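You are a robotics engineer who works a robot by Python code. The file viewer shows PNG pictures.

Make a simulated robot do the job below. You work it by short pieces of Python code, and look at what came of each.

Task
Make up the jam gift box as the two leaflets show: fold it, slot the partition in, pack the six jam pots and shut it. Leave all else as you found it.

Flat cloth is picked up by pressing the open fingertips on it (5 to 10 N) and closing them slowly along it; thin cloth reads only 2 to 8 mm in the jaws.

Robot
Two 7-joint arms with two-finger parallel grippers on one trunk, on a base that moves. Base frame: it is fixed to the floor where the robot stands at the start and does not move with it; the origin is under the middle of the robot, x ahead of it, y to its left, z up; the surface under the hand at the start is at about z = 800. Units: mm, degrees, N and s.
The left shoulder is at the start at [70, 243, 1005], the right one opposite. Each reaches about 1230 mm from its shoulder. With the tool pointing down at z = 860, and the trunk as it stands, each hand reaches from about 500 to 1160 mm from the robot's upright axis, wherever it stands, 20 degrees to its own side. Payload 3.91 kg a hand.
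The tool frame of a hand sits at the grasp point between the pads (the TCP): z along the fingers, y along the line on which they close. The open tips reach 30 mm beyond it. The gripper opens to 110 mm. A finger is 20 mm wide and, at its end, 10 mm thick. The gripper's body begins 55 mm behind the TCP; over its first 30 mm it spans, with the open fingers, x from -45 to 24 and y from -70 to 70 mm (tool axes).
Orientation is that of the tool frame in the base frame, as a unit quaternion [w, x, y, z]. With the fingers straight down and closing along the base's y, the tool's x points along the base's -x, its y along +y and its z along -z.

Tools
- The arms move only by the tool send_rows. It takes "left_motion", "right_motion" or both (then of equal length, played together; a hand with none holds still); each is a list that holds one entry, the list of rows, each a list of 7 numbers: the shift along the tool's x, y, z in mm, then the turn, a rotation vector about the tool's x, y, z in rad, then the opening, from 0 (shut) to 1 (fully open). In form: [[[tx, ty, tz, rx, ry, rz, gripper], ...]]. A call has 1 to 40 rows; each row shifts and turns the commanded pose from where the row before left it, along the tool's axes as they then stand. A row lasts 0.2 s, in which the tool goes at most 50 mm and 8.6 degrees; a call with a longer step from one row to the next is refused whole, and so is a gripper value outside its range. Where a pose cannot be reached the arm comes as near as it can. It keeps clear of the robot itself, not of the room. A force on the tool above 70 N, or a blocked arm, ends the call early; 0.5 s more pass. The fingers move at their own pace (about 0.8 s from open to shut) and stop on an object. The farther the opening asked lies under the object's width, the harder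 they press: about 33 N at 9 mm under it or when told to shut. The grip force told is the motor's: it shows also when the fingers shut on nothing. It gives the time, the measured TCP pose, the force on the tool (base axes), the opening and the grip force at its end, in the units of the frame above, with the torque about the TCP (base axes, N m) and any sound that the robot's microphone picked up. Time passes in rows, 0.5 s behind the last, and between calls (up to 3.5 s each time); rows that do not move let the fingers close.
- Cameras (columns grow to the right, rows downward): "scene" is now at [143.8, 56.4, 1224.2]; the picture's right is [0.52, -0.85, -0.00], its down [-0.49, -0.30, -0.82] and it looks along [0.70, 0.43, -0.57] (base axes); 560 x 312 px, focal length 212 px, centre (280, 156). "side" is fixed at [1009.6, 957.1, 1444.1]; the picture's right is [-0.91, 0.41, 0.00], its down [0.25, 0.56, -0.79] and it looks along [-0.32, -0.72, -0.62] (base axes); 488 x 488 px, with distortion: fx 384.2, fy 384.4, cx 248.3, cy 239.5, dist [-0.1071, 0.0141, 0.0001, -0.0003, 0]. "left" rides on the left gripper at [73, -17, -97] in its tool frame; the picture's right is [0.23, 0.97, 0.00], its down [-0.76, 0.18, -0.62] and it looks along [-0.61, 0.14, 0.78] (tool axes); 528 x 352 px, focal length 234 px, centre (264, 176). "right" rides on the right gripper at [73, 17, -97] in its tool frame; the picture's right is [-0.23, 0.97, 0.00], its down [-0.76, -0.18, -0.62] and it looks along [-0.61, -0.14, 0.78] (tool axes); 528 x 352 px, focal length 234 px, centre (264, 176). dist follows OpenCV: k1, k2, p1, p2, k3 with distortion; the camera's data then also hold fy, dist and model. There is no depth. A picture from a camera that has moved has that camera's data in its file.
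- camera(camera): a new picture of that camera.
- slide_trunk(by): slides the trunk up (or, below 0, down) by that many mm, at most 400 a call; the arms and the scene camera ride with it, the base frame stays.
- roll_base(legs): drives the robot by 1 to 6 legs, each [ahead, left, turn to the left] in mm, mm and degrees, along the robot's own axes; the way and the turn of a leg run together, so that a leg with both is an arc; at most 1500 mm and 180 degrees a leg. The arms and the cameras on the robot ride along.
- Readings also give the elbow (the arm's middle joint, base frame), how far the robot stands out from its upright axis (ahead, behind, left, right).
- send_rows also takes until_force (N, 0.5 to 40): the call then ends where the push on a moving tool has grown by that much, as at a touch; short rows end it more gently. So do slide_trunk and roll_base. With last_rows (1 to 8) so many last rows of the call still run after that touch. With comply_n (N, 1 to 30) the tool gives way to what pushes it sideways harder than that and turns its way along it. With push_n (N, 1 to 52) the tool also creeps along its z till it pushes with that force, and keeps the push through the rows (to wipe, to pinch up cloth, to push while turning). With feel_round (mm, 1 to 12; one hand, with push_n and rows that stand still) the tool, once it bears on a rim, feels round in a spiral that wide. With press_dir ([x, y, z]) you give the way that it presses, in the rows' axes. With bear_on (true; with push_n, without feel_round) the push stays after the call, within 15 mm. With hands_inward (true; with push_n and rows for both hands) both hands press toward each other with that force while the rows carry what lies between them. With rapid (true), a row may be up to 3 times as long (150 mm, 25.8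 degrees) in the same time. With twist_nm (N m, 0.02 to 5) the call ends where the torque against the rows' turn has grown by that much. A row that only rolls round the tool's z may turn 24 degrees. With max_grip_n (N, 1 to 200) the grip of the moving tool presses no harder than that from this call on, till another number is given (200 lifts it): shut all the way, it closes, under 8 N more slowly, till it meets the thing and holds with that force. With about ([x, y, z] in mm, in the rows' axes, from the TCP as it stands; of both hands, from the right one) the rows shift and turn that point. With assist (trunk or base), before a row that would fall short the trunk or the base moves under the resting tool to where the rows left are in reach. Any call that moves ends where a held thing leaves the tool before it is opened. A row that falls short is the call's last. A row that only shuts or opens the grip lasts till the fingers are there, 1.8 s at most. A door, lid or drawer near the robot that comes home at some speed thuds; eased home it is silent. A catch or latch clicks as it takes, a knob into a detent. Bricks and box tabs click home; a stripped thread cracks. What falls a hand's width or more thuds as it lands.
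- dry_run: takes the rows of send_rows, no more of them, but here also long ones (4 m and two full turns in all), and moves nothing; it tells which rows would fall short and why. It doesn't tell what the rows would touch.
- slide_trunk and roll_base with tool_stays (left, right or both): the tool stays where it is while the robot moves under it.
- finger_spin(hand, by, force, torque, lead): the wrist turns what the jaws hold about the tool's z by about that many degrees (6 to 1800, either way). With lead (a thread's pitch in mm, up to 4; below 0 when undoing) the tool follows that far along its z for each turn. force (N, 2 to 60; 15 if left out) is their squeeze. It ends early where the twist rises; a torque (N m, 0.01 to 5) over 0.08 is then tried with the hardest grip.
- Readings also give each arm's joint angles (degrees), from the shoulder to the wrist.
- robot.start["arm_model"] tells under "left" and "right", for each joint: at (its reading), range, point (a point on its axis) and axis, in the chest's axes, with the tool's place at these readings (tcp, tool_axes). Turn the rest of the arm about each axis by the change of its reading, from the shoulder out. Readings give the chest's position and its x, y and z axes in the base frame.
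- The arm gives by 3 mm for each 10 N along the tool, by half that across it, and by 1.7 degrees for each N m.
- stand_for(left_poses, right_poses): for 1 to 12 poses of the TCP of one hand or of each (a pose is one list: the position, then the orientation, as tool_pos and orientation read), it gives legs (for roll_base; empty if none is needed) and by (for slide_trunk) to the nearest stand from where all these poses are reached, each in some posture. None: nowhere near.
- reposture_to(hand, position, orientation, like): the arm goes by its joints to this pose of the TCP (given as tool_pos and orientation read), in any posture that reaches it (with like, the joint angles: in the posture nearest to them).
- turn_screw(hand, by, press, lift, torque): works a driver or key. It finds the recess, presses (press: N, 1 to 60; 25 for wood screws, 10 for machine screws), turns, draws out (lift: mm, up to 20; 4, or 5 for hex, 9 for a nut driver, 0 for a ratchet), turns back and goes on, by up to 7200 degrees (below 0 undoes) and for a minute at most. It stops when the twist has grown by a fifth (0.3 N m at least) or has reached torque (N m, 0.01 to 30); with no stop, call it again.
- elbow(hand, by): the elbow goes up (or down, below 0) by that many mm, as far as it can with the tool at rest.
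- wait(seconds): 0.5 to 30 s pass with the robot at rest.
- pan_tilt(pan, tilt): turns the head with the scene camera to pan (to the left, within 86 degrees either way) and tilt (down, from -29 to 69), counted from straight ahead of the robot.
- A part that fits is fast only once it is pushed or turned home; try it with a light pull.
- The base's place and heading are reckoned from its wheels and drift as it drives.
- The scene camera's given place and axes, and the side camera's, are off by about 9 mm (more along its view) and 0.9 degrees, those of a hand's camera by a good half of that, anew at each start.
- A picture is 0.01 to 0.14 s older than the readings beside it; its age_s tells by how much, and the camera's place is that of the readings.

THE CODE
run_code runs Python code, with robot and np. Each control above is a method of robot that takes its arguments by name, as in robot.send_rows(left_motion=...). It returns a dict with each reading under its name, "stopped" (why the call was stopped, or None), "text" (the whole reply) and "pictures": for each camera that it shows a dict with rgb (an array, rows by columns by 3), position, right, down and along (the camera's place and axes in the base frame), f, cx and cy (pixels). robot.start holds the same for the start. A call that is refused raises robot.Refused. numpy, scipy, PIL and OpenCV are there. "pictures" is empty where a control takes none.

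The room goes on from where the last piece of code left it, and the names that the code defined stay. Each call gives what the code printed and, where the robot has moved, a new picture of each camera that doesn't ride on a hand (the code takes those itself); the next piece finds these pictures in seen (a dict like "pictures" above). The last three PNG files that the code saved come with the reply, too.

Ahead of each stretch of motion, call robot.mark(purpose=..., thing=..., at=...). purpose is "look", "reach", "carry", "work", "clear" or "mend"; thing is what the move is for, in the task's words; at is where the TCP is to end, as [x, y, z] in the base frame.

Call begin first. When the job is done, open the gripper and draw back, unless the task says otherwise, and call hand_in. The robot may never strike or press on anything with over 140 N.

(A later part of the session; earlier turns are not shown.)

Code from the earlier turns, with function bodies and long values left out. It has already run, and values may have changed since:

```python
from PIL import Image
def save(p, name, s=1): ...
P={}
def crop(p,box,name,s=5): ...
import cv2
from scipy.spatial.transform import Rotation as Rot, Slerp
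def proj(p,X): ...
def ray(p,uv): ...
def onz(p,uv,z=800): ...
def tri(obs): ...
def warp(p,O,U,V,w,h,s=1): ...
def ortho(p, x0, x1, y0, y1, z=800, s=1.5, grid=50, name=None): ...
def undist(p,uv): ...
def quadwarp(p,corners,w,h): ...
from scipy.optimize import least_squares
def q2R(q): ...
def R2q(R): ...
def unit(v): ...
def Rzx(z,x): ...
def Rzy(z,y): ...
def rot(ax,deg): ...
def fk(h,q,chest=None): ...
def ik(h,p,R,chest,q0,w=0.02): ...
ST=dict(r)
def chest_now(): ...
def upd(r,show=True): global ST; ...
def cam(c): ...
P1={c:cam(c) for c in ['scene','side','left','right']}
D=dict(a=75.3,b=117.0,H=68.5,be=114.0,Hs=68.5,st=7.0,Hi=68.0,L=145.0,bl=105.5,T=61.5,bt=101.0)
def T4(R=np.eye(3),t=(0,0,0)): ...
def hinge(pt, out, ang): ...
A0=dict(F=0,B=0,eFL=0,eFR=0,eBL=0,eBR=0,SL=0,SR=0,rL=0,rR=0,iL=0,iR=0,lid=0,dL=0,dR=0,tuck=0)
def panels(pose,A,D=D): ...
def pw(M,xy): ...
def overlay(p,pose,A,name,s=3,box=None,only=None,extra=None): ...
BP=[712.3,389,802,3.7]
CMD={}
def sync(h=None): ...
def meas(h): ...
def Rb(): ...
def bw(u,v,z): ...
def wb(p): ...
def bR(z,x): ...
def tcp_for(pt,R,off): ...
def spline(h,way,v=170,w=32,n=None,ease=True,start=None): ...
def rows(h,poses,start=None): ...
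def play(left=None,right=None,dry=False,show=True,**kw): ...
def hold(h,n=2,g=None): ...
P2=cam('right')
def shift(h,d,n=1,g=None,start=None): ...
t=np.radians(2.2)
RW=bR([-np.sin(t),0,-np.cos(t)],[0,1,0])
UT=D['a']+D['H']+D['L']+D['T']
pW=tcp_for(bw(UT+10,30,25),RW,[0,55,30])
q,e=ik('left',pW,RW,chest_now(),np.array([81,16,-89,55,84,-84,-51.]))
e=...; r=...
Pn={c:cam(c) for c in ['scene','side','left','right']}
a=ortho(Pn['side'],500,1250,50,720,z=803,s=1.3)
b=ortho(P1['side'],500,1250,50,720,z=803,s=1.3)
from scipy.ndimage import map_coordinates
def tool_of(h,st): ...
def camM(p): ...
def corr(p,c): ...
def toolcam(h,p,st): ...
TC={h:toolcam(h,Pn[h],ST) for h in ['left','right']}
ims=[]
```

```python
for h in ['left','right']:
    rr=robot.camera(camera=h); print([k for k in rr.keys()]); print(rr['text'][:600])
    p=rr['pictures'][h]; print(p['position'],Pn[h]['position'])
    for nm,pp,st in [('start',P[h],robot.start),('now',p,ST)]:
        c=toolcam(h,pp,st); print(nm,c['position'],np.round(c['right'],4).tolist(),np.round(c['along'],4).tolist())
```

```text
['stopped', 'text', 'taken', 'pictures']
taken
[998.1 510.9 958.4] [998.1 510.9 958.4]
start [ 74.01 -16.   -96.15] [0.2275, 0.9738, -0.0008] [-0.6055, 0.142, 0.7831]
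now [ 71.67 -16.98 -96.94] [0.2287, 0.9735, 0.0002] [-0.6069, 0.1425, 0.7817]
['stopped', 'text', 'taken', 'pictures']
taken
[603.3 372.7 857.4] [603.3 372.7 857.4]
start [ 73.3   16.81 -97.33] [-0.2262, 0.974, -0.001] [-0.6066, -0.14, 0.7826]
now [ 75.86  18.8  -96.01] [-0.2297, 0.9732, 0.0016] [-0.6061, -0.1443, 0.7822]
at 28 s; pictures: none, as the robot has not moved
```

```python
st1={'left_tool_pos':[514.2,618.0,1175.9],'left_orientation':[0,-0.002,1,-0.001],'right_tool_pos':[697.4,418.9,1134.6],'right_orientation':[-0.001,-0.001,1,0]}
for h in ['left','right']:
    c=toolcam(h,P1[h],st1); print(h,c['position'],np.round(camM(c).T,4).tolist())
def nom(h):
    s=1 if h=='left' else -1
    al=unit([-0.6065,0.1413*s,0.7824]); rt=unit([0.2269*s,0.9739,0]); rt=unit(rt-al*(rt@al)); dn=np.cross(al,rt)
    return dict(position=np.array([73,-17*s,-97.]),right=rt,down=dn,along=al,f=234.5,cx=264.,cy=176.)
TC={h:nom(h) for h in ['left','right']}
def tool_from_pic(h,p):
    R=camM(p)@camM(TC[h]).T; return p['position']-R@TC[h]['position'],R
for h in TC: print(h,tool_from_pic(h,Pn[h])[0],tool_from_pic(h,P1[h])[0],tool_from_pic(h,P[h])[0])
FO={'left':[(171.7,111.8),(171.7,142.0),(356.2,150.2),(343.0,173.5)],'right':[(170.2,152.2),(183.5,176.0),(361.7,110.7),(360.8,141.0)]}
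FP=np.array([[10,-55.1,30],[-10,-55.1,30],[10,55.1,30],[-10,55.1,30.]])
def redness(p):
    im=p['rgb'].astype(float); return (im[...,0]-0.5*(im[...,1]+im[...,2]))
SIL={'F':[1,6],'eFL':[1,2,3],'eFR':[1,2,3],'eBL':[1,2,3],'eBR':[1,2,3],'iL':[0,1,2],'iR':[0,1,2],'dL':[4,5],'dR':[4,5],'tuck':[0,3,6]}
def sil_samples(step=9):
    out=[]; pp=panels([0,0,0,0],{})
    for n,es in SIL.items():
        poly=np.array(pp[n][1],float)
        for e in es:
            L=np.linalg.norm(poly[(e+1)%len(poly)]-poly[e]); k=max(int(L/step),1)
            for f in (np.arange(k)+1)/(k+1):
                if n[0]=='i' and e==1 and 20<abs((f-.5)*L)<58: continue
                out.append((n,e,f))
    return out
SS=sil_samples()
def sample_pts(pose,A,Dd,S):
    pp=panels(pose,A,Dd); X=[];Tn=[];C=[]
    for n,e,f in S:
        M,poly=pp[n]; a=np.array(poly[e],float); b=np.array(poly[(e+1)%len(poly)],float)
        q=a+(b-a)*f; X.append(M[:3,:2]@q+M[:3,3]); Tn.append(M[:3,:2]@unit(b-a)); C.append(M[:3,:2]@np.mean(poly,0)+M[:3,3])
    return np.array(X),np.array(Tn),np.array(C)
def measure_edges(p,pose,A,Dd,S,rng=6):
    X,Tn,C=sample_pts(pose,A,Dd,S); uv=proj(p,X); t=proj(p,X+Tn)-uv; t/=np.linalg.norm(t,axis=1)[:,None]+1e-9
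    nr=np.c_[-t[:,1],t[:,0]]; sg=np.sign(((uv-proj(p,C))*nr).sum(1)); nr*=sg[:,None]
    Rd=redness(p); im=p['rgb'].astype(float); Hh,Ww=Rd.shape; out=[]
    s=np.arange(-rng-2,rng+2.01,0.25)
    for i in range(len(S)):
        q=uv[i]+s[:,None]*nr[i]
        if q.min()<2 or q[:,0].max()>Ww-2 or q[:,1].max()>Hh-2: continue
        co=[q[:,1]-.5,q[:,0]-.5]; v=map_coordinates(Rd,co,order=1); g=map_coordinates(im[...,1],co,order=1); bl=map_coordinates(im[...,2],co,order=1)
        if v[:6].min()<55 or abs(v[-6:]).max()>18 or g[-6:].min()<85 or abs(g[-4:]-bl[-4:]).max()>14: continue
        th=(v[:8].mean()+v[-8:].mean())/2; k=np.where((v[:-1]>=th)&(v[1:]<th))[0]
        if len(k)!=1: continue
        k=k[0]; ss=s[k]+0.25*(v[k]-th)/(v[k]-v[k+1]); out.append((i,uv[i]+ss*nr[i],nr[i]))
    return out
views=[(P['left'],'left',2),(P['right'],'right',2),(P1['left'],'left',0),(P1['right'],'right',0),(P2,'right',0),(P1['side'],'side',0),(P1['scene'],'scene',0),(Pn['left'],'left',1),(Pn['right'],'right',1),(Pn['side'],'side',1)]
keys=['a','b','H','be','Hi','L','bl','T','bt']; D0=dict(D)
def unpack(x):
    Cc={k:x[i*6:i*6+6] for i,k in enumerate(['left','right','side','scene'])}
    poses=[[x[24+3*i],x[25+3*i],x[33],x[26+3*i]] for i in range(3)]
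    Dd={**D0,**{k:D0[k]+x[34+i] for i,k in enumerate(keys)}}
    return Cc,poses,Dd
x=np.r_[np.zeros(24),712.3,389,3.7, 721,388,-0.9, 712.3,389,3.7, 803.5,np.zeros(len(keys))]
for it,rng in enumerate([9,6,4,3]):
    Cc,poses,Dd=unpack(x)
    obs=[measure_edges(corr(p,Cc[c]),poses[k],{},Dd,SS,rng if c in('left','right') else min(rng,4)) for p,c,k in views]
    def res(x):
        Cc,poses,Dd=unpack(x); XX=[sample_pts(po,{},Dd,SS)[0] for po in poses]; o=[]
        for (p,c,k),ob in zip(views,obs):
            if not ob: continue
            idx=[a[0] for a in ob]; uv=proj(corr(p,Cc[c]),XX[k][idx])
            o.append(((uv-np.array([a[1] for a in ob]))*np.array([a[2] for a in ob])).sum(1))
        for h in FO: o.append(3*(proj(corr(TC[h],Cc[h]),FP)-FO[h]).ravel())
        o.append(x[:24]/np.tile([5,5,5,.5,.5,.5],4)*0.7); o.append([(x[33]-803.6)*2]); o.append(x[34:]*0.5)
        return np.concatenate(o)
    s=least_squares(res,x,loss='soft_l1',f_scale=0.7,max_nfev=12); x=s.x
    print(it,[len(o) for o in obs],np.std(s.fun))
Cc,poses,Dd=unpack(x); print(Cc); print(np.array(poses)); print(Dd)
for h in FO: print(proj(corr(TC[h],Cc[h]),FP)-FO[h])
```

```text
left [ 75.17 -17.29 -97.07] [[0.2265, 0.9739, -0.001], [-0.7627, 0.1767, -0.6222], [-0.6058, 0.1417, 0.7829]]
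right [ 72.66  18.25 -96.35] [[-0.2254, 0.9743, 0.0016], [-0.7611, -0.175, -0.6246], [-0.6083, -0.1419, 0.7809]]
left [1016.15  438.83  860.91] [ 511.94  617.75 1175.91] [ 513.37  617.18 1024.66]
right [722.51 362.94 830.58] [ 697.96  420.07 1134.14] [697.21  38.46 984.41]
0 [58, 8, 109, 103, 48, 157, 152, 22, 52, 70] 0.8613263889572553
1 [61, 8, 112, 104, 50, 158, 150, 22, 47, 72] 0.5382610763318743
2 [64, 10, 114, 109, 61, 159, 152, 22, 53, 72] 0.5369269424169119
3 [64, 12, 116, 109, 61, 159, 154, 19, 54, 74] 0.5230664178673927
{'left': array([-0.23, -3.15,  3.7 , -0.33, -0.23,  0.04]), 'right': array([ 1.53, -3.88,  8.05, -0.18, -0.65,  0.32]), 'side': array([ 1.83,  1.59, -1.74,  0.06, -0.27, -0.65]), 'scene': array([-0.5 , -0.13, -9.67,  0.12,  0.01,  0.31])}
[[713.   388.51 800.64   3.65]
 [719.53 389.9  800.64  -1.31]
 [712.27 387.67 800.64   3.59]]
{'a': np.float64(74.761445168408), 'b': np.float64(116.39004789688026), 'H': np.float64(68.89621796540568), 'be': np.float64(113.3013185886612), 'Hs': 68.5, 'st': 7.0, 'Hi': np.float64(67.48939258909503), 'L': np.float64(145.8942258382865), 'bl': np.float64(104.8614894021332), 'T': np.float64(62.39444858766152), 'bt': np.float64(100.12104236470333)}
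[[-0.19 -0.42]
 [ 0.39  0.28]
 [ 0.34 -0.31]
 [-0.46  1.25]]
[[ 0.31 -0.49]
 [ 1.77  0.99]
 [-0.65 -0.5 ]
 [-0.2   1.33]]
at 28 s; pictures: none, as the robot has not moved
```

```python
def via_tool(h,p,st):
    t,R=tool_of(h,st); q=dict(p); q['position']=t+R@TC[h]['position']
    for k in ['right','down','along']: q[k]=R@TC[h][k]
    return q
STn=dict(ST)
def runfit(views,x,zprior=0.0):
    for it,rng in enumerate([5,4,3]):
        Cc,poses,Dd=unpack(x)
        obs=[measure_edges(corr(p,Cc[c]),poses[k],{},Dd,SS,rng if c in('left','right') else min(rng,4)) for p,c,k in views]
        def res(x,parts=False):
            Cc,poses,Dd=unpack(x); XX=[sample_pts(po,{},Dd,SS)[0] for po in poses]; o=[]
            for (p,c,k),ob in zip(views,obs):
                if not ob: continue
                idx=[a[0] for a in ob]; uv=proj(corr(p,Cc[c]),XX[k][idx])
                o.append(((uv-np.array([a[1] for a in ob]))*np.array([a[2] for a in ob])).sum(1))
            for h in FO: o.append(3*(proj(corr(TC[h],Cc[h]),FP)-FO[h]).ravel())
            o.append(x[:24]/np.tile([5,5,5,.5,.5,.5],4)*0.7); o.append([(x[33]-803.6)*zprior]); o.append(x[34:]*0.5)
            return o if parts else np.concatenate(o)
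        s=least_squares(res,x,loss='soft_l1',f_scale=0.7,max_nfev=10); x=s.x
    print([round(float(np.sqrt(np.mean(np.square(o)))),2) for o in res(x,True)],s.cost)
    Cc,poses,Dd=unpack(x); print(Cc); print(np.array(poses)); print({k:round(float(v),1) for k,v in Dd.items()})
    return x
v2=[(via_tool('left',P['left'],robot.start),'left',2),(via_tool('right',P['right'],robot.start),'right',2),(via_tool('left',P1['left'],st1),'left',0),(via_tool('right',P1['right'],st1),'right',0),(P1['side'],'side',0),(P1['scene'],'scene',0),(via_tool('left',Pn['left'],STn),'left',1),(via_tool('right',Pn['right'],STn),'right',1),(Pn['side'],'side',1)]
v1=[v for v in views if v[0] is not P2]
x1=runfit(v1,x.copy()); x2=runfit(v2,x.copy())
```

```text
[0.14, 0.12, 0.15, 0.13, 0.11, 0.09, 0.32, 0.28, 0.14, 1.71, 2.77, 0.53, 0.0, 0.34] 25.09377706332076
{'left': array([-0.31, -2.95,  3.86, -0.23, -0.19,  0.07]), 'right': array([ 1.64, -3.94,  8.48, -0.13, -0.69,  0.31]), 'side': array([ 1.49,  2.46, -1.24,  0.06, -0.25, -0.67]), 'scene': array([-0.41,  0.69, -9.67,  0.1 ,  0.02,  0.32])}
[[712.82 388.33 799.2    3.63]
 [719.91 389.23 799.2   -1.21]
 [712.52 387.82 799.2    3.58]]
{'a': 74.9, 'b': 116.6, 'H': 68.9, 'be': 113.6, 'Hs': 68.5, 'st': 7.0, 'Hi': 67.5, 'L': 146.0, 'bl': 105.0, 'T': 62.5, 'bt': 100.1}
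[0.18, 0.42, 0.12, 0.27, 0.1, 0.09, 0.3, 0.23, 0.11, 1.59, 2.82, 0.5, 0.0, 0.52] 27.584001075730704
{'left': array([-0.29, -2.42,  3.45, -0.12, -0.21,  0.17]), 'right': array([ 0.96, -4.35,  8.25, -0.29, -0.44,  0.4 ]), 'side': array([ 1.23,  2.04,  0.09,  0.12, -0.18, -0.66]), 'scene': array([-2.18, -1.31, -8.54,  0.09,  0.03,  0.38])}
[[712.54 389.67 802.44   3.55]
 [720.08 390.67 802.44  -1.23]
 [711.41 386.75 802.44   3.49]]
{'a': 74.1, 'b': 115.3, 'H': 68.8, 'be': 112.6, 'Hs': 68.5, 'st': 7.0, 'Hi': 67.7, 'L': 145.5, 'bl': 104.2, 'T': 62.0, 'bt': 100.1}
at 28 s; pictures: none, as the robot has not moved
```

```python
Cc,poses,Dd=unpack((x1+x2)/2); CAL={k:v.copy() for k,v in Cc.items()}
D.update({k:float(v) for k,v in Dd.items()})
UT=D['a']+D['H']+D['L']+D['T']; print(UT,D)
def pic(c,tool=True):
    p=cam(c)
    if c in TC and tool: p=via_tool(c,p,ST)
    return corr(p,CAL[c])
def fitflat(ps,pose,A={},S=None,freez=False,rngs=(8,5,3)):
    S=S or SS; pose=np.array(pose,float)
    for rng in rngs:
        obs=[measure_edges(p,pose,A,D,S,rng) for p in ps]
        def mk(y): return [y[0],y[1],y[3] if freez else pose[2],y[2]]
        def res(y):
            X=sample_pts(mk(y),A,D,S)[0]; o=[0.02*(y-y0)]
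            for p,ob in zip(ps,obs):
                if ob: o.append(((proj(p,X[[a[0] for a in ob]])-np.array([a[1] for a in ob]))*np.array([a[2] for a in ob])).sum(1))
            return np.concatenate(o)
        y0=pose[[0,1,3,2]]; s=least_squares(res,y0,loss='soft_l1',f_scale=0.7); pose=np.array(mk(s.x))
    print('fit',pose,[len(o) for o in obs],round(float(np.std(s.fun)),2)); return list(pose)
pl=pic('left')
BP=[720,390,803,-1.2]
b=fitflat([pl],BP); fitflat([pl],BP,freez=True)
BP=b
t=np.radians(2.2); RW=bR([-np.sin(t),0,-np.cos(t)],[0,1,0])
pW=tcp_for(bw(UT+6,35,0),RW,[0,55,30]); print(pW,CMD['left'][0])
robot.mark(purpose="reach",thing="far edge of the lid's tuck flap",at=pW.tolist())
r=play(left=spline('left',[(pW+[0,0,6],RW,1.0)],v=40),show=False)
r=play(left=shift('left',[0,0,-12],12),until_force=2.5)
p,R=meas('left'); print('pad edge',p+R@[0,55,30],wb(p+R@[0,55,30]))
pl=pic('left'); overlay(pl,BP,{},'a.png',2.5);
```

```text
351.3089201406251 {'a': 74.45587167917714, 'b': 115.9471670196079, 'H': 68.87864466473127, 'be': 113.09605686792736, 'Hs': 68.5, 'st': 7.0, 'Hi': 67.57843049386909, 'L': 145.7371235239312, 'bl': 104.5729807303066, 'T': 62.23728027278551, 'bt': 100.08081757293252}
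fit [718.73 393.31 803.    -1.38] [16] 0.05
fit [719.45 391.76 801.48  -1.37] [16] 0.04
[1022.99  420.99  835.09] [1016.22  438.72  860.59]
t=32.4 stop=stopped in row 11 (left hand): the force on the tool changed by as much as was asked; the commanded pose now lies on the row's line, as far along as the tool got
 l: p=[1022.6, 420.3, 833.4] F=[-0.5, 0.5, 0.3] M=[-0.02, -0.04, 0.0] o=110.1 g=0.0 q=[81, 12, -85, 49, 82, -88, -54]
 r: p=[724.0, 361.4, 833.3] F=[0.4, 1.6, 3.7] M=[-0.06, -0.07, 0.0] o=110.2 g=0.1 q=[78, 34, -96, 120, -147, 81, -91]
  > left joints allow a turn about the tool's z of: [110.0, -230.0]
  > stopped in row 11 (left hand): the force on the tool changed by as much as was asked; the commanded pose now lies on the row's line, as far along as the tool got
   left err [0. 0. 0.] 0.0 box [303.1  34.3  30.4]
pad edge [1076.54  419.31  801.55] [357.08  34.61  -1.45]
at 32 s; pictures: scene, side, a.png
```

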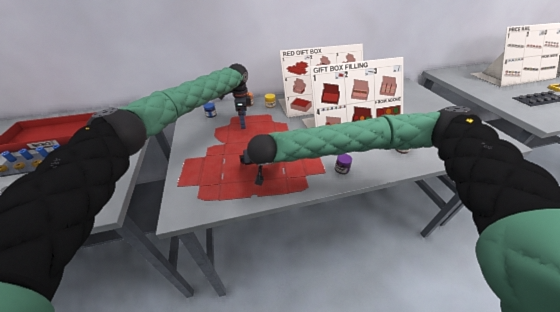

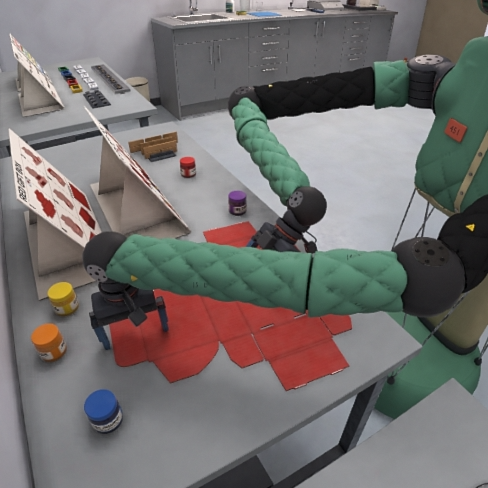

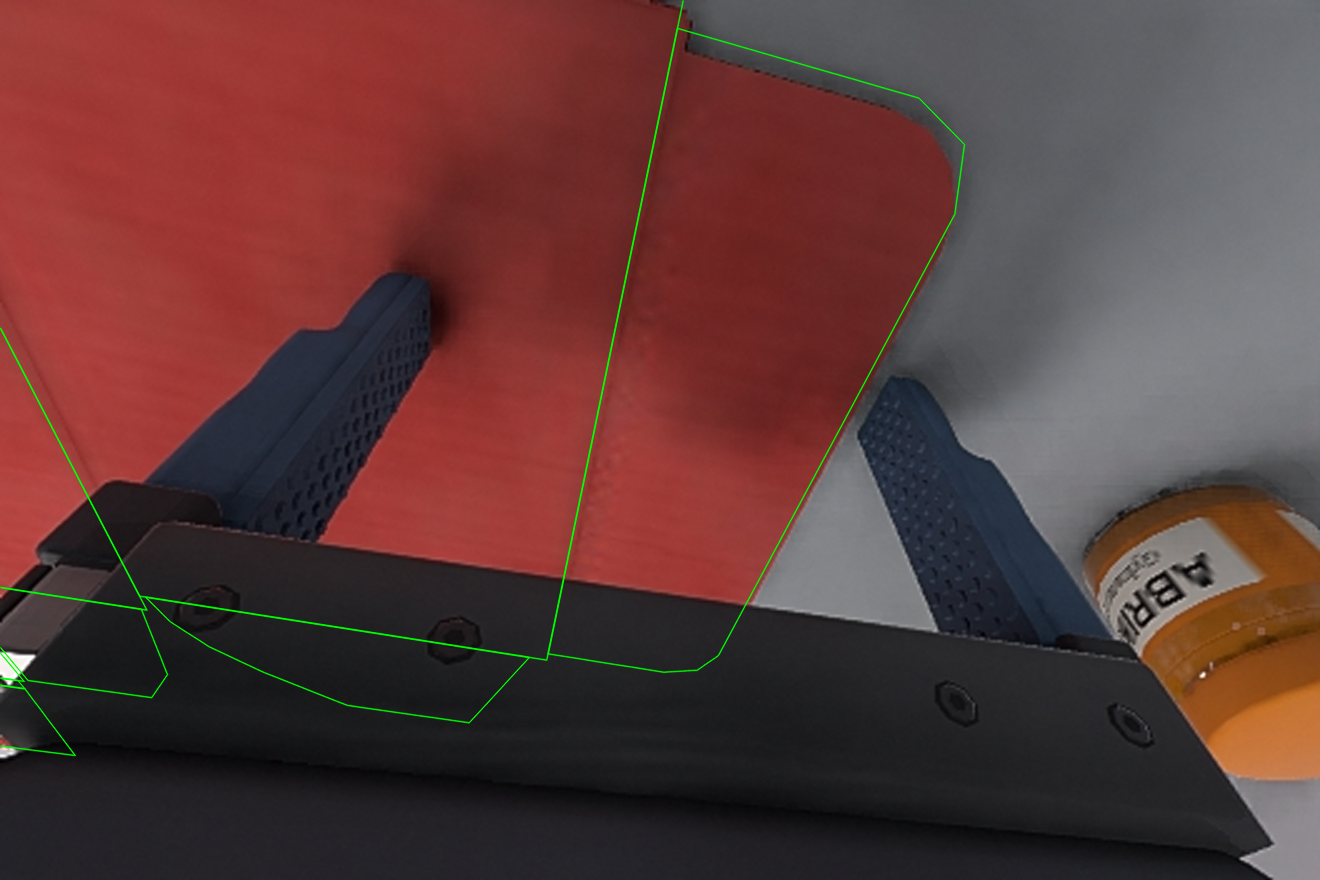

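```python
robot.mark(purpose="work",thing="lift the lid's tuck flap by its edge",at=(CMD['left'][0]+[-5,0,0]).tolist())
r=play(left=shift('left',[0,0,-0.8],2)+[(CMD['left'][0]+[0,0,-0.8],CMD['left'][1],1.0)]*3,right=shift('right',[0,0,-4],2))
```

```text
t=33.4 stop=None
 l: p=[1023.0, 420.4, 833.2] F=[-0.9, 0.7, 1.8] M=[0.01, -0.05, -0.02] o=110.0 g=0.1 q=[81, 11, -85, 49, 82, -88, -54]
 r: p=[723.7, 361.3, 833.0] F=[0.2, -1.5, 13.5] M=[-0.04, -0.14, 0.04] o=110.2 g=0.2 q=[78, 34, -96, 120, -147, 81, -91]
  > left_mean force: [-0.17, 0.18, 0.88]
  > right_mean force: [0.91, -1.8, 11.9]
  > left joints allow a turn about the tool's z of: [110.0, -230.0]
  > right joints allow a turn about the tool's z of: [290.0, -120.0]
   left err [0.4 0.1 0.6] 0.1 box [303.5  34.4  30.2]
   right err [-0.8 -1.1  6.5] 0.7 box [  5.7 -31.9  30. ]
at 33 s; pictures: scene, side
```

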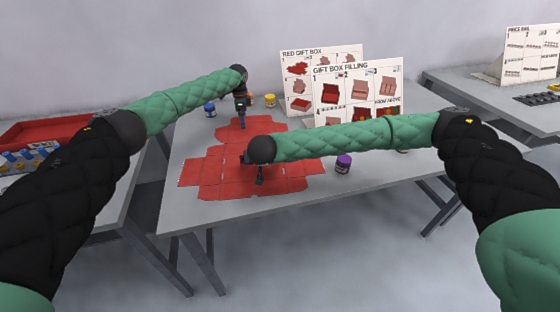

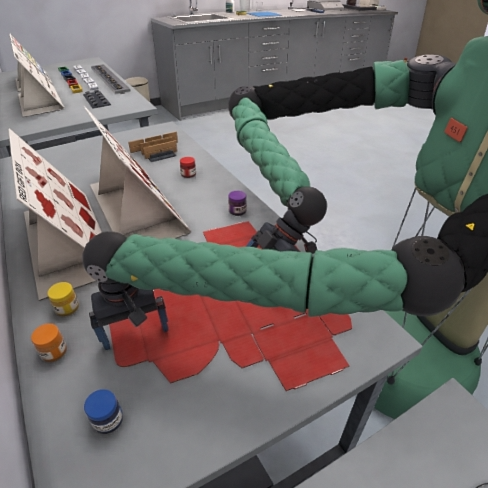

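```python
ub=Rb()[:,0]
r=play(left=shift('left',-ub*9,12),until_force=4)
p,R=meas('left'); print('pad edge',p+R@[0,55,30],wb(p+R@[0,55,30]))
pl=pic('left'); overlay(pl,BP,{},'a.png',2.5);
```

```text
t=35.1 stop=stopped in row 6 (left hand): the force on the tool changed by as much as was asked; the commanded pose now lies on the row's line, as far along as the tool got
 l: p=[1019.9, 420.3, 832.1] F=[0.1, -1.1, 1.5] M=[-0.01, -0.14, -0.07] o=110.0 g=0.1 q=[81, 12, -85, 50, 82, -88, -53]
 r: p=[724.4, 361.5, 832.1] F=[0.3, -0.8, 2.7] M=[-0.03, -0.06, 0.01] o=110.3 g=0.0 q=[78, 34, -96, 120, -147, 81, -91]
  > left joints allow a turn about the tool's z of: [110.0, -230.0]
  > stopped in row 6 (left hand): the force on the tool changed by as much as was asked; the commanded pose now lies on the row's line, as far along as the tool got
   left err [0. 0. 0.] 0.0 box [300.4  34.2  29.1]
pad edge [1073.93  419.22  800.4 ] [354.47  34.45  -2.6 ]
at 35 s; pictures: scene, side, a.png
```

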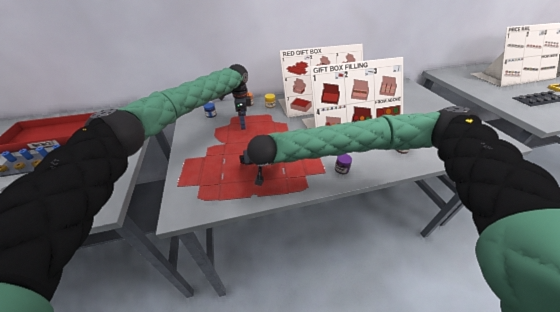

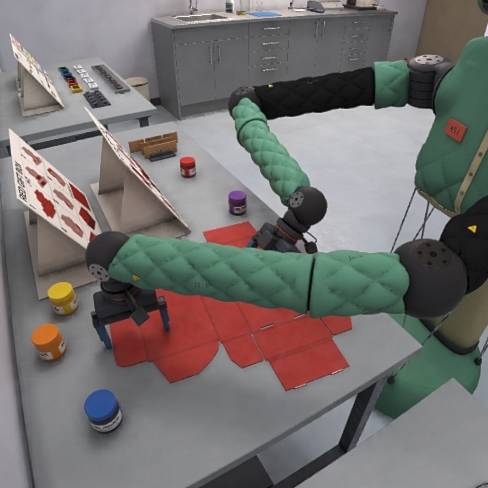

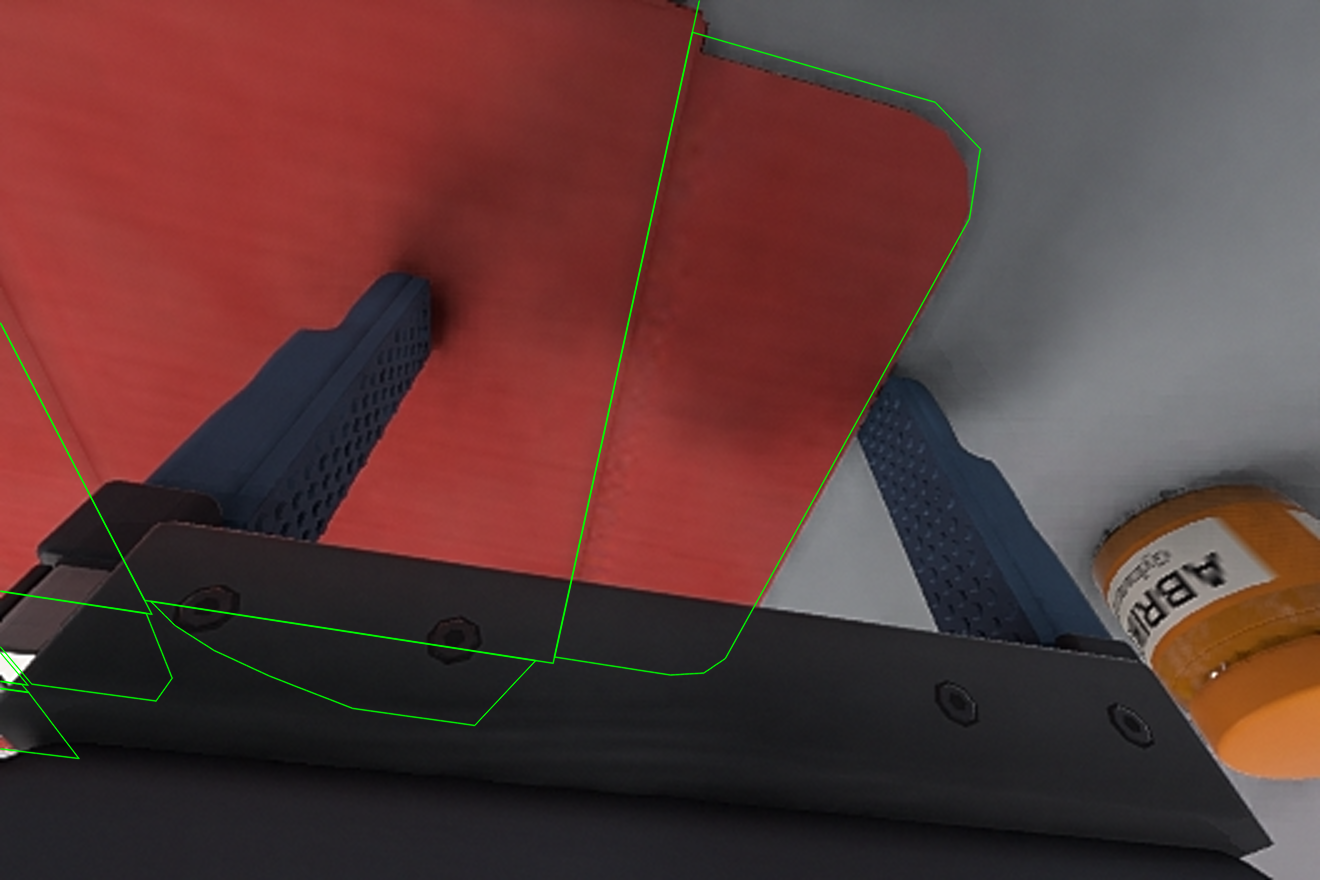

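```python
sync('right')
def bear(h,N=14,n=3):
    d=(CMD[h][1].T@np.array([0,0,-1.])).tolist()
    return play(**{h:hold(h,n)},push_n=N,press_dir=d,bear_on=True)
robot.mark(purpose="work",thing="hold the box's base panel down",at=CMD['right'][0].tolist())
r=bear('right',14)
robot.mark(purpose="work",thing="lift the lid's tuck flap by its edge",at=(CMD['left'][0]+[-2,0,0]).tolist())
e=CMD['left'][0]-ub*2.0
r=play(left=shift('left',-ub*2.0,2)+[(e,CMD['left'][1],1.0)]*3)
```

```text
t=35.9 stop=None
 l: p=[1020.2, 420.5, 832.5] F=[-1.1, 0.2, 2.1] M=[-0.02, -0.12, -0.08] o=109.8 g=0.1 q=[81, 12, -85, 50, 82, -88, -54]
 r: p=[724.2, 361.5, 831.8] F=[1.5, -2.4, 15.3] M=[-0.08, -0.22, 0.08] o=110.3 g=0.1 q=[77, 34, -96, 120, -148, 81, -91]
  > left_mean force: [-0.89, -0.91, 2.38]
  > right_mean force: [1.33, 0.78, 8.94]
  > right joints allow a turn about the tool's z of: [290.0, -120.0]
   right err [0. 0. 0.] 0.0 box [  6.2 -31.7  28.8]
t=37.0 stop=None
 l: p=[1017.6, 421.2, 831.9] F=[1.8, -1.0, 0.9] M=[-0.03, -0.17, -0.06] o=110.0 g=0.1 q=[81, 12, -85, 50, 82, -88, -53]
 r: p=[724.2, 361.5, 831.8] F=[1.2, 1.0, 12.6] M=[-0.06, -0.17, 0.0] o=110.3 g=0.1 q=[78, 34, -96, 120, -148, 81, -91]
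  > left_mean force: [1.43, -0.93, 1.9]
  > right_mean force: [0.74, 0.42, 14.12]
  > left joints allow a turn about the tool's z of: [110.0, -230.0]
   left err [-0.3  0.9 -0.2] 0.3 box [298.1  35.1  28.9]
at 37 s; pictures: scene, side
```

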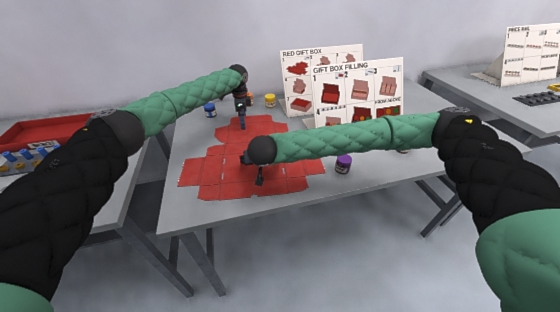

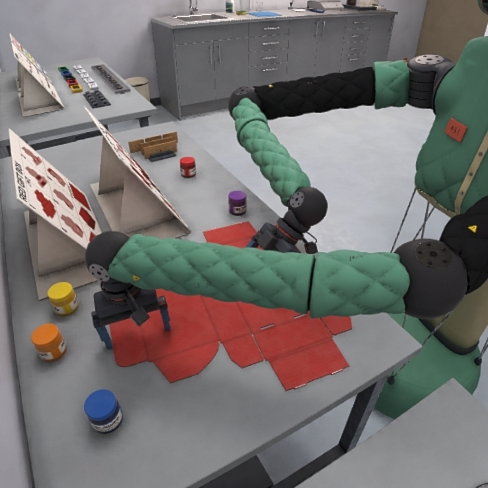

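```python
pl2=pic('left')
def zoom2(ps,box,name,s=8,g=0.7):
    ims=[(255*(cv2.resize(p['rgb'][box[1]:box[3],box[0]:box[2]],None,fx=s,fy=s,interpolation=cv2.INTER_CUBIC)/255.)**g).astype(np.uint8) for p in ps]
    Image.fromarray(np.hstack(ims)).save(name)
zoom2([pl,pl2],(310,120,400,210),'a.png')
fitflat([pl],BP);fitflat([pl2],BP)
```

```text
fit [719.88 389.53 803.    -1.11] [8] 0.05
fit [718.33 390.93 803.    -1.29] [9] 0.04
at 37 s; pictures: a.png
```

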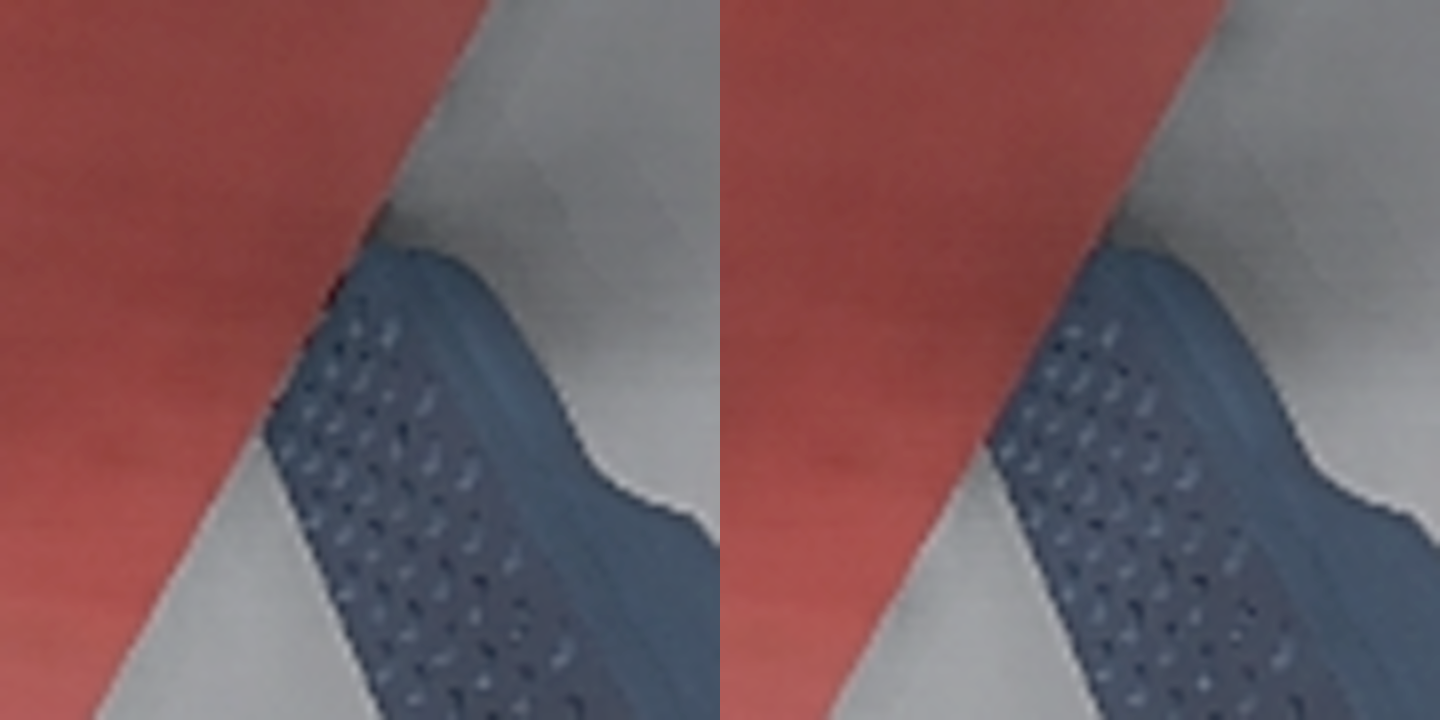

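```python
e=CMD['left'][0]-ub*2.0+[0,0,0.3]
r=play(left=shift('left',e-CMD['left'][0],2)+[(e,CMD['left'][1],1.0)]*3)
pl3=pic('left'); zoom2([pl2,pl3],(310,120,400,210),'a.png'); fitflat([pl3],BP)
```

```text
t=38.1 stop=None
 l: p=[1018.1, 421.5, 831.3] F=[5.0, 0.9, 1.4] M=[-0.04, -0.26, -0.01] o=110.0 g=0.3 q=[81, 12, -85, 51, 82, -88, -53]
 r: p=[724.1, 361.4, 831.8] F=[0.5, 0.3, 12.9] M=[-0.08, -0.15, 0.04] o=110.3 g=0.0 q=[78, 34, -96, 120, -148, 81, -91]
  > left_mean force: [4.62, -0.47, 1.61]
  > right_mean force: [0.76, 0.56, 12.79]
  > left joints allow a turn about the tool's z of: [110.0, -230.0]
   left err [ 2.2  1.1 -1.1] 0.2 box [298.6  35.4  28.3]
fit [718.83 390.65 803.    -1.12] [8] 0.04
at 38 s; pictures: scene, side, a.png
```

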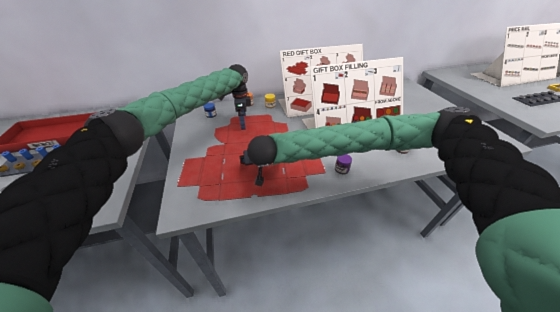

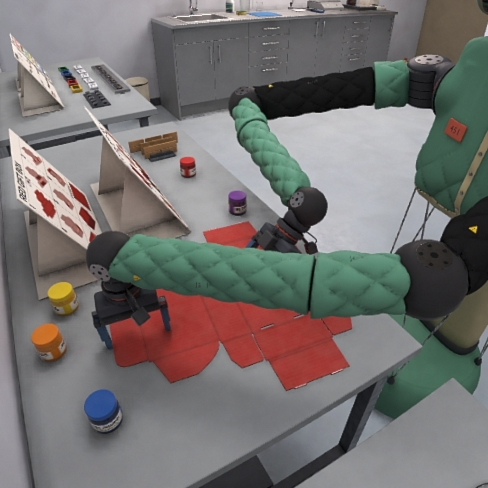

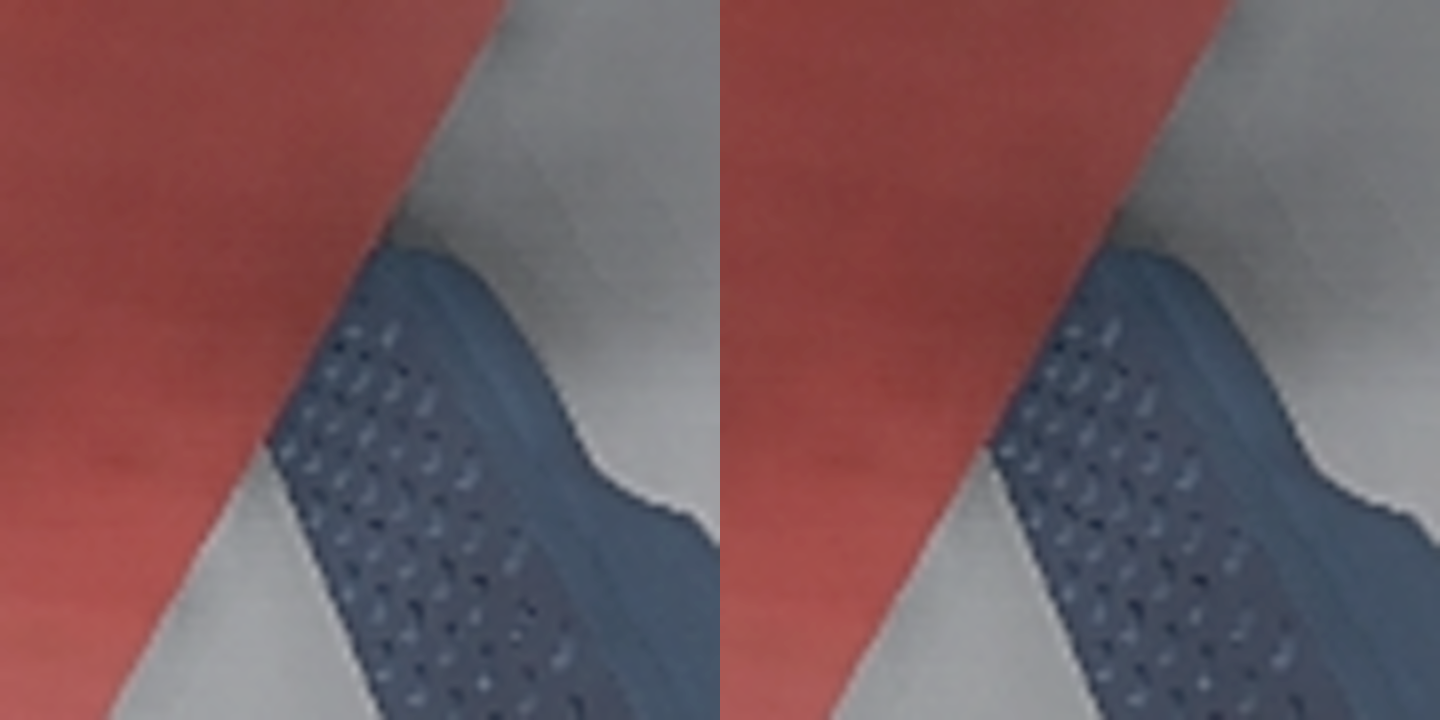

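```python
p0=CMD['left'][0].copy(); RWl=CMD['left'][1]
def arc_pts(p0,inward,Lr,ths,R,g=1.0,extra=0.0):
    return [(p0+inward*(Lr*(1-np.cos(np.radians(a)))+extra*min(a/20,1))+np.array([0,0,Lr*np.sin(np.radians(a))]),R,g) for a in ths]
ps=arc_pts(p0,-ub,62,[2,5,9,14,19,24,29,34,38,40],RWl,extra=0.5)
robot.mark(purpose="work",thing="lift the lid's tuck flap by its edge",at=ps[-1][0].tolist())
r=play(left=ps)
pl=pic('left'); overlay(pl,BP,{'tuck':40},'a.png',2.5);
```

```text
t=40.5 stop=None
 l: p=[1004.0, 423.6, 871.9] F=[11.9, 1.5, 1.1] M=[0.09, -0.45, 0.12] o=110.0 g=0.2 q=[82, 15, -83, 56, 81, -90, -50]
 r: p=[720.4, 361.0, 832.2] F=[-6.7, -2.4, 12.3] M=[-0.02, 0.05, 0.05] o=110.3 g=0.1 q=[78, 35, -96, 120, -147, 81, -91]
  > left joints allow a turn about the tool's z of: [120.0, -220.0]
   left err [ 3.1  2.8 -0.4] 0.6 box [284.5  37.1  68.9]
at 41 s; pictures: scene, side, a.png
```

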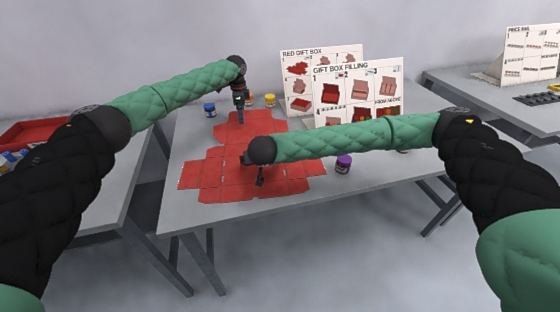

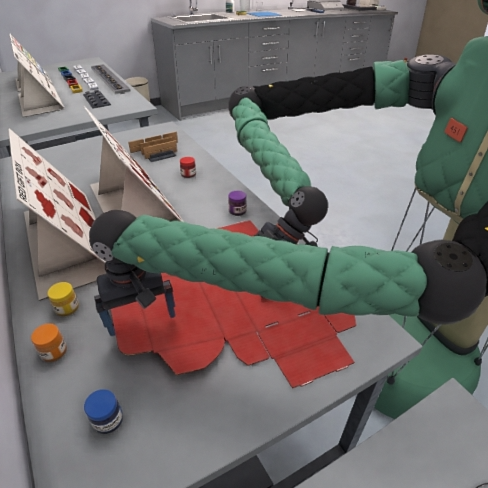

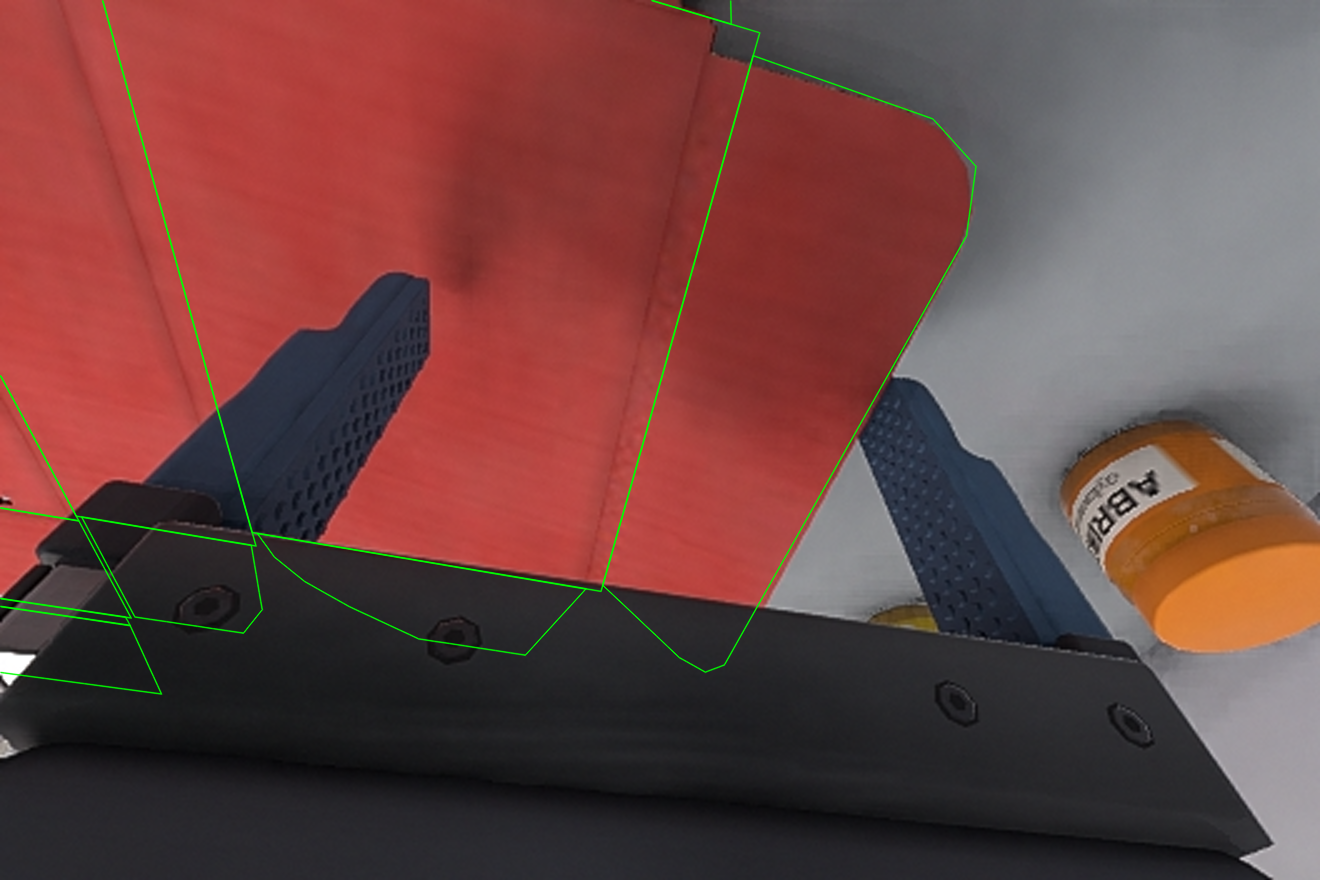

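```python
def allpics(): return {c:pic(c,tool=False) for c in ['left','right','side','scene']}
def fitA(ps,pose,A,free,S=None,rngs=(8,5,3),fixpose=False,w=0.01):
    S=S or SS; pose=np.array(pose,float); A={**A0,**A}
    y0=np.r_[pose[[0,1,3]],[A[k] for k in free]]; y=y0.copy()
    def mk(y): return ([y[0],y[1],pose[2],y[2]],{**A,**dict(zip(free,y[3:]))})
    wt=np.r_[[50]*3 if fixpose else [0.02,0.02,0.05],[w]*len(free)]
    for rng in rngs:
        po,Aa=mk(y); obs=[measure_edges(p,po,Aa,D,S,rng) for p in ps]
        def res(y):
            po,Aa=mk(y); X=sample_pts(po,Aa,D,S)[0]; o=[wt*(y-y0)]
            for p,ob in zip(ps,obs):
                if ob: o.append(((proj(p,X[[a[0] for a in ob]])-np.array([a[1] for a in ob]))*np.array([a[2] for a in ob])).sum(1))
            return np.concatenate(o)
        s=least_squares(res,y,loss='soft_l1',f_scale=0.5,max_nfev=20); y=s.x
    po,Aa=mk(y); print('fit',np.array(po),{k:round(float(Aa[k]),1) for k in free},[len(o) for o in obs],round(float(np.std(s.fun)),2))
    return [float(v) for v in po],Aa
Q=allpics()
BP[2]=801.5
b,A=fitA(list(Q.values()),[708,390,801.5,0],{'B':8},['B','lid','tuck'])
overlay(Q['side'],b,A,'a.png',4,(80,190,380,400)); overlay(Q['right'],b,A,'b.png',2.5); overlay(Q['left'],b,A,'c.png',2.5);
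```

```text
fit [709.64 389.09 801.5   -0.5 ] {'B': 1.4, 'lid': 8.5, 'tuck': 1.3} [11, 48, 51, 130] 0.21
at 41 s; pictures: a.png, b.png, c.png
```

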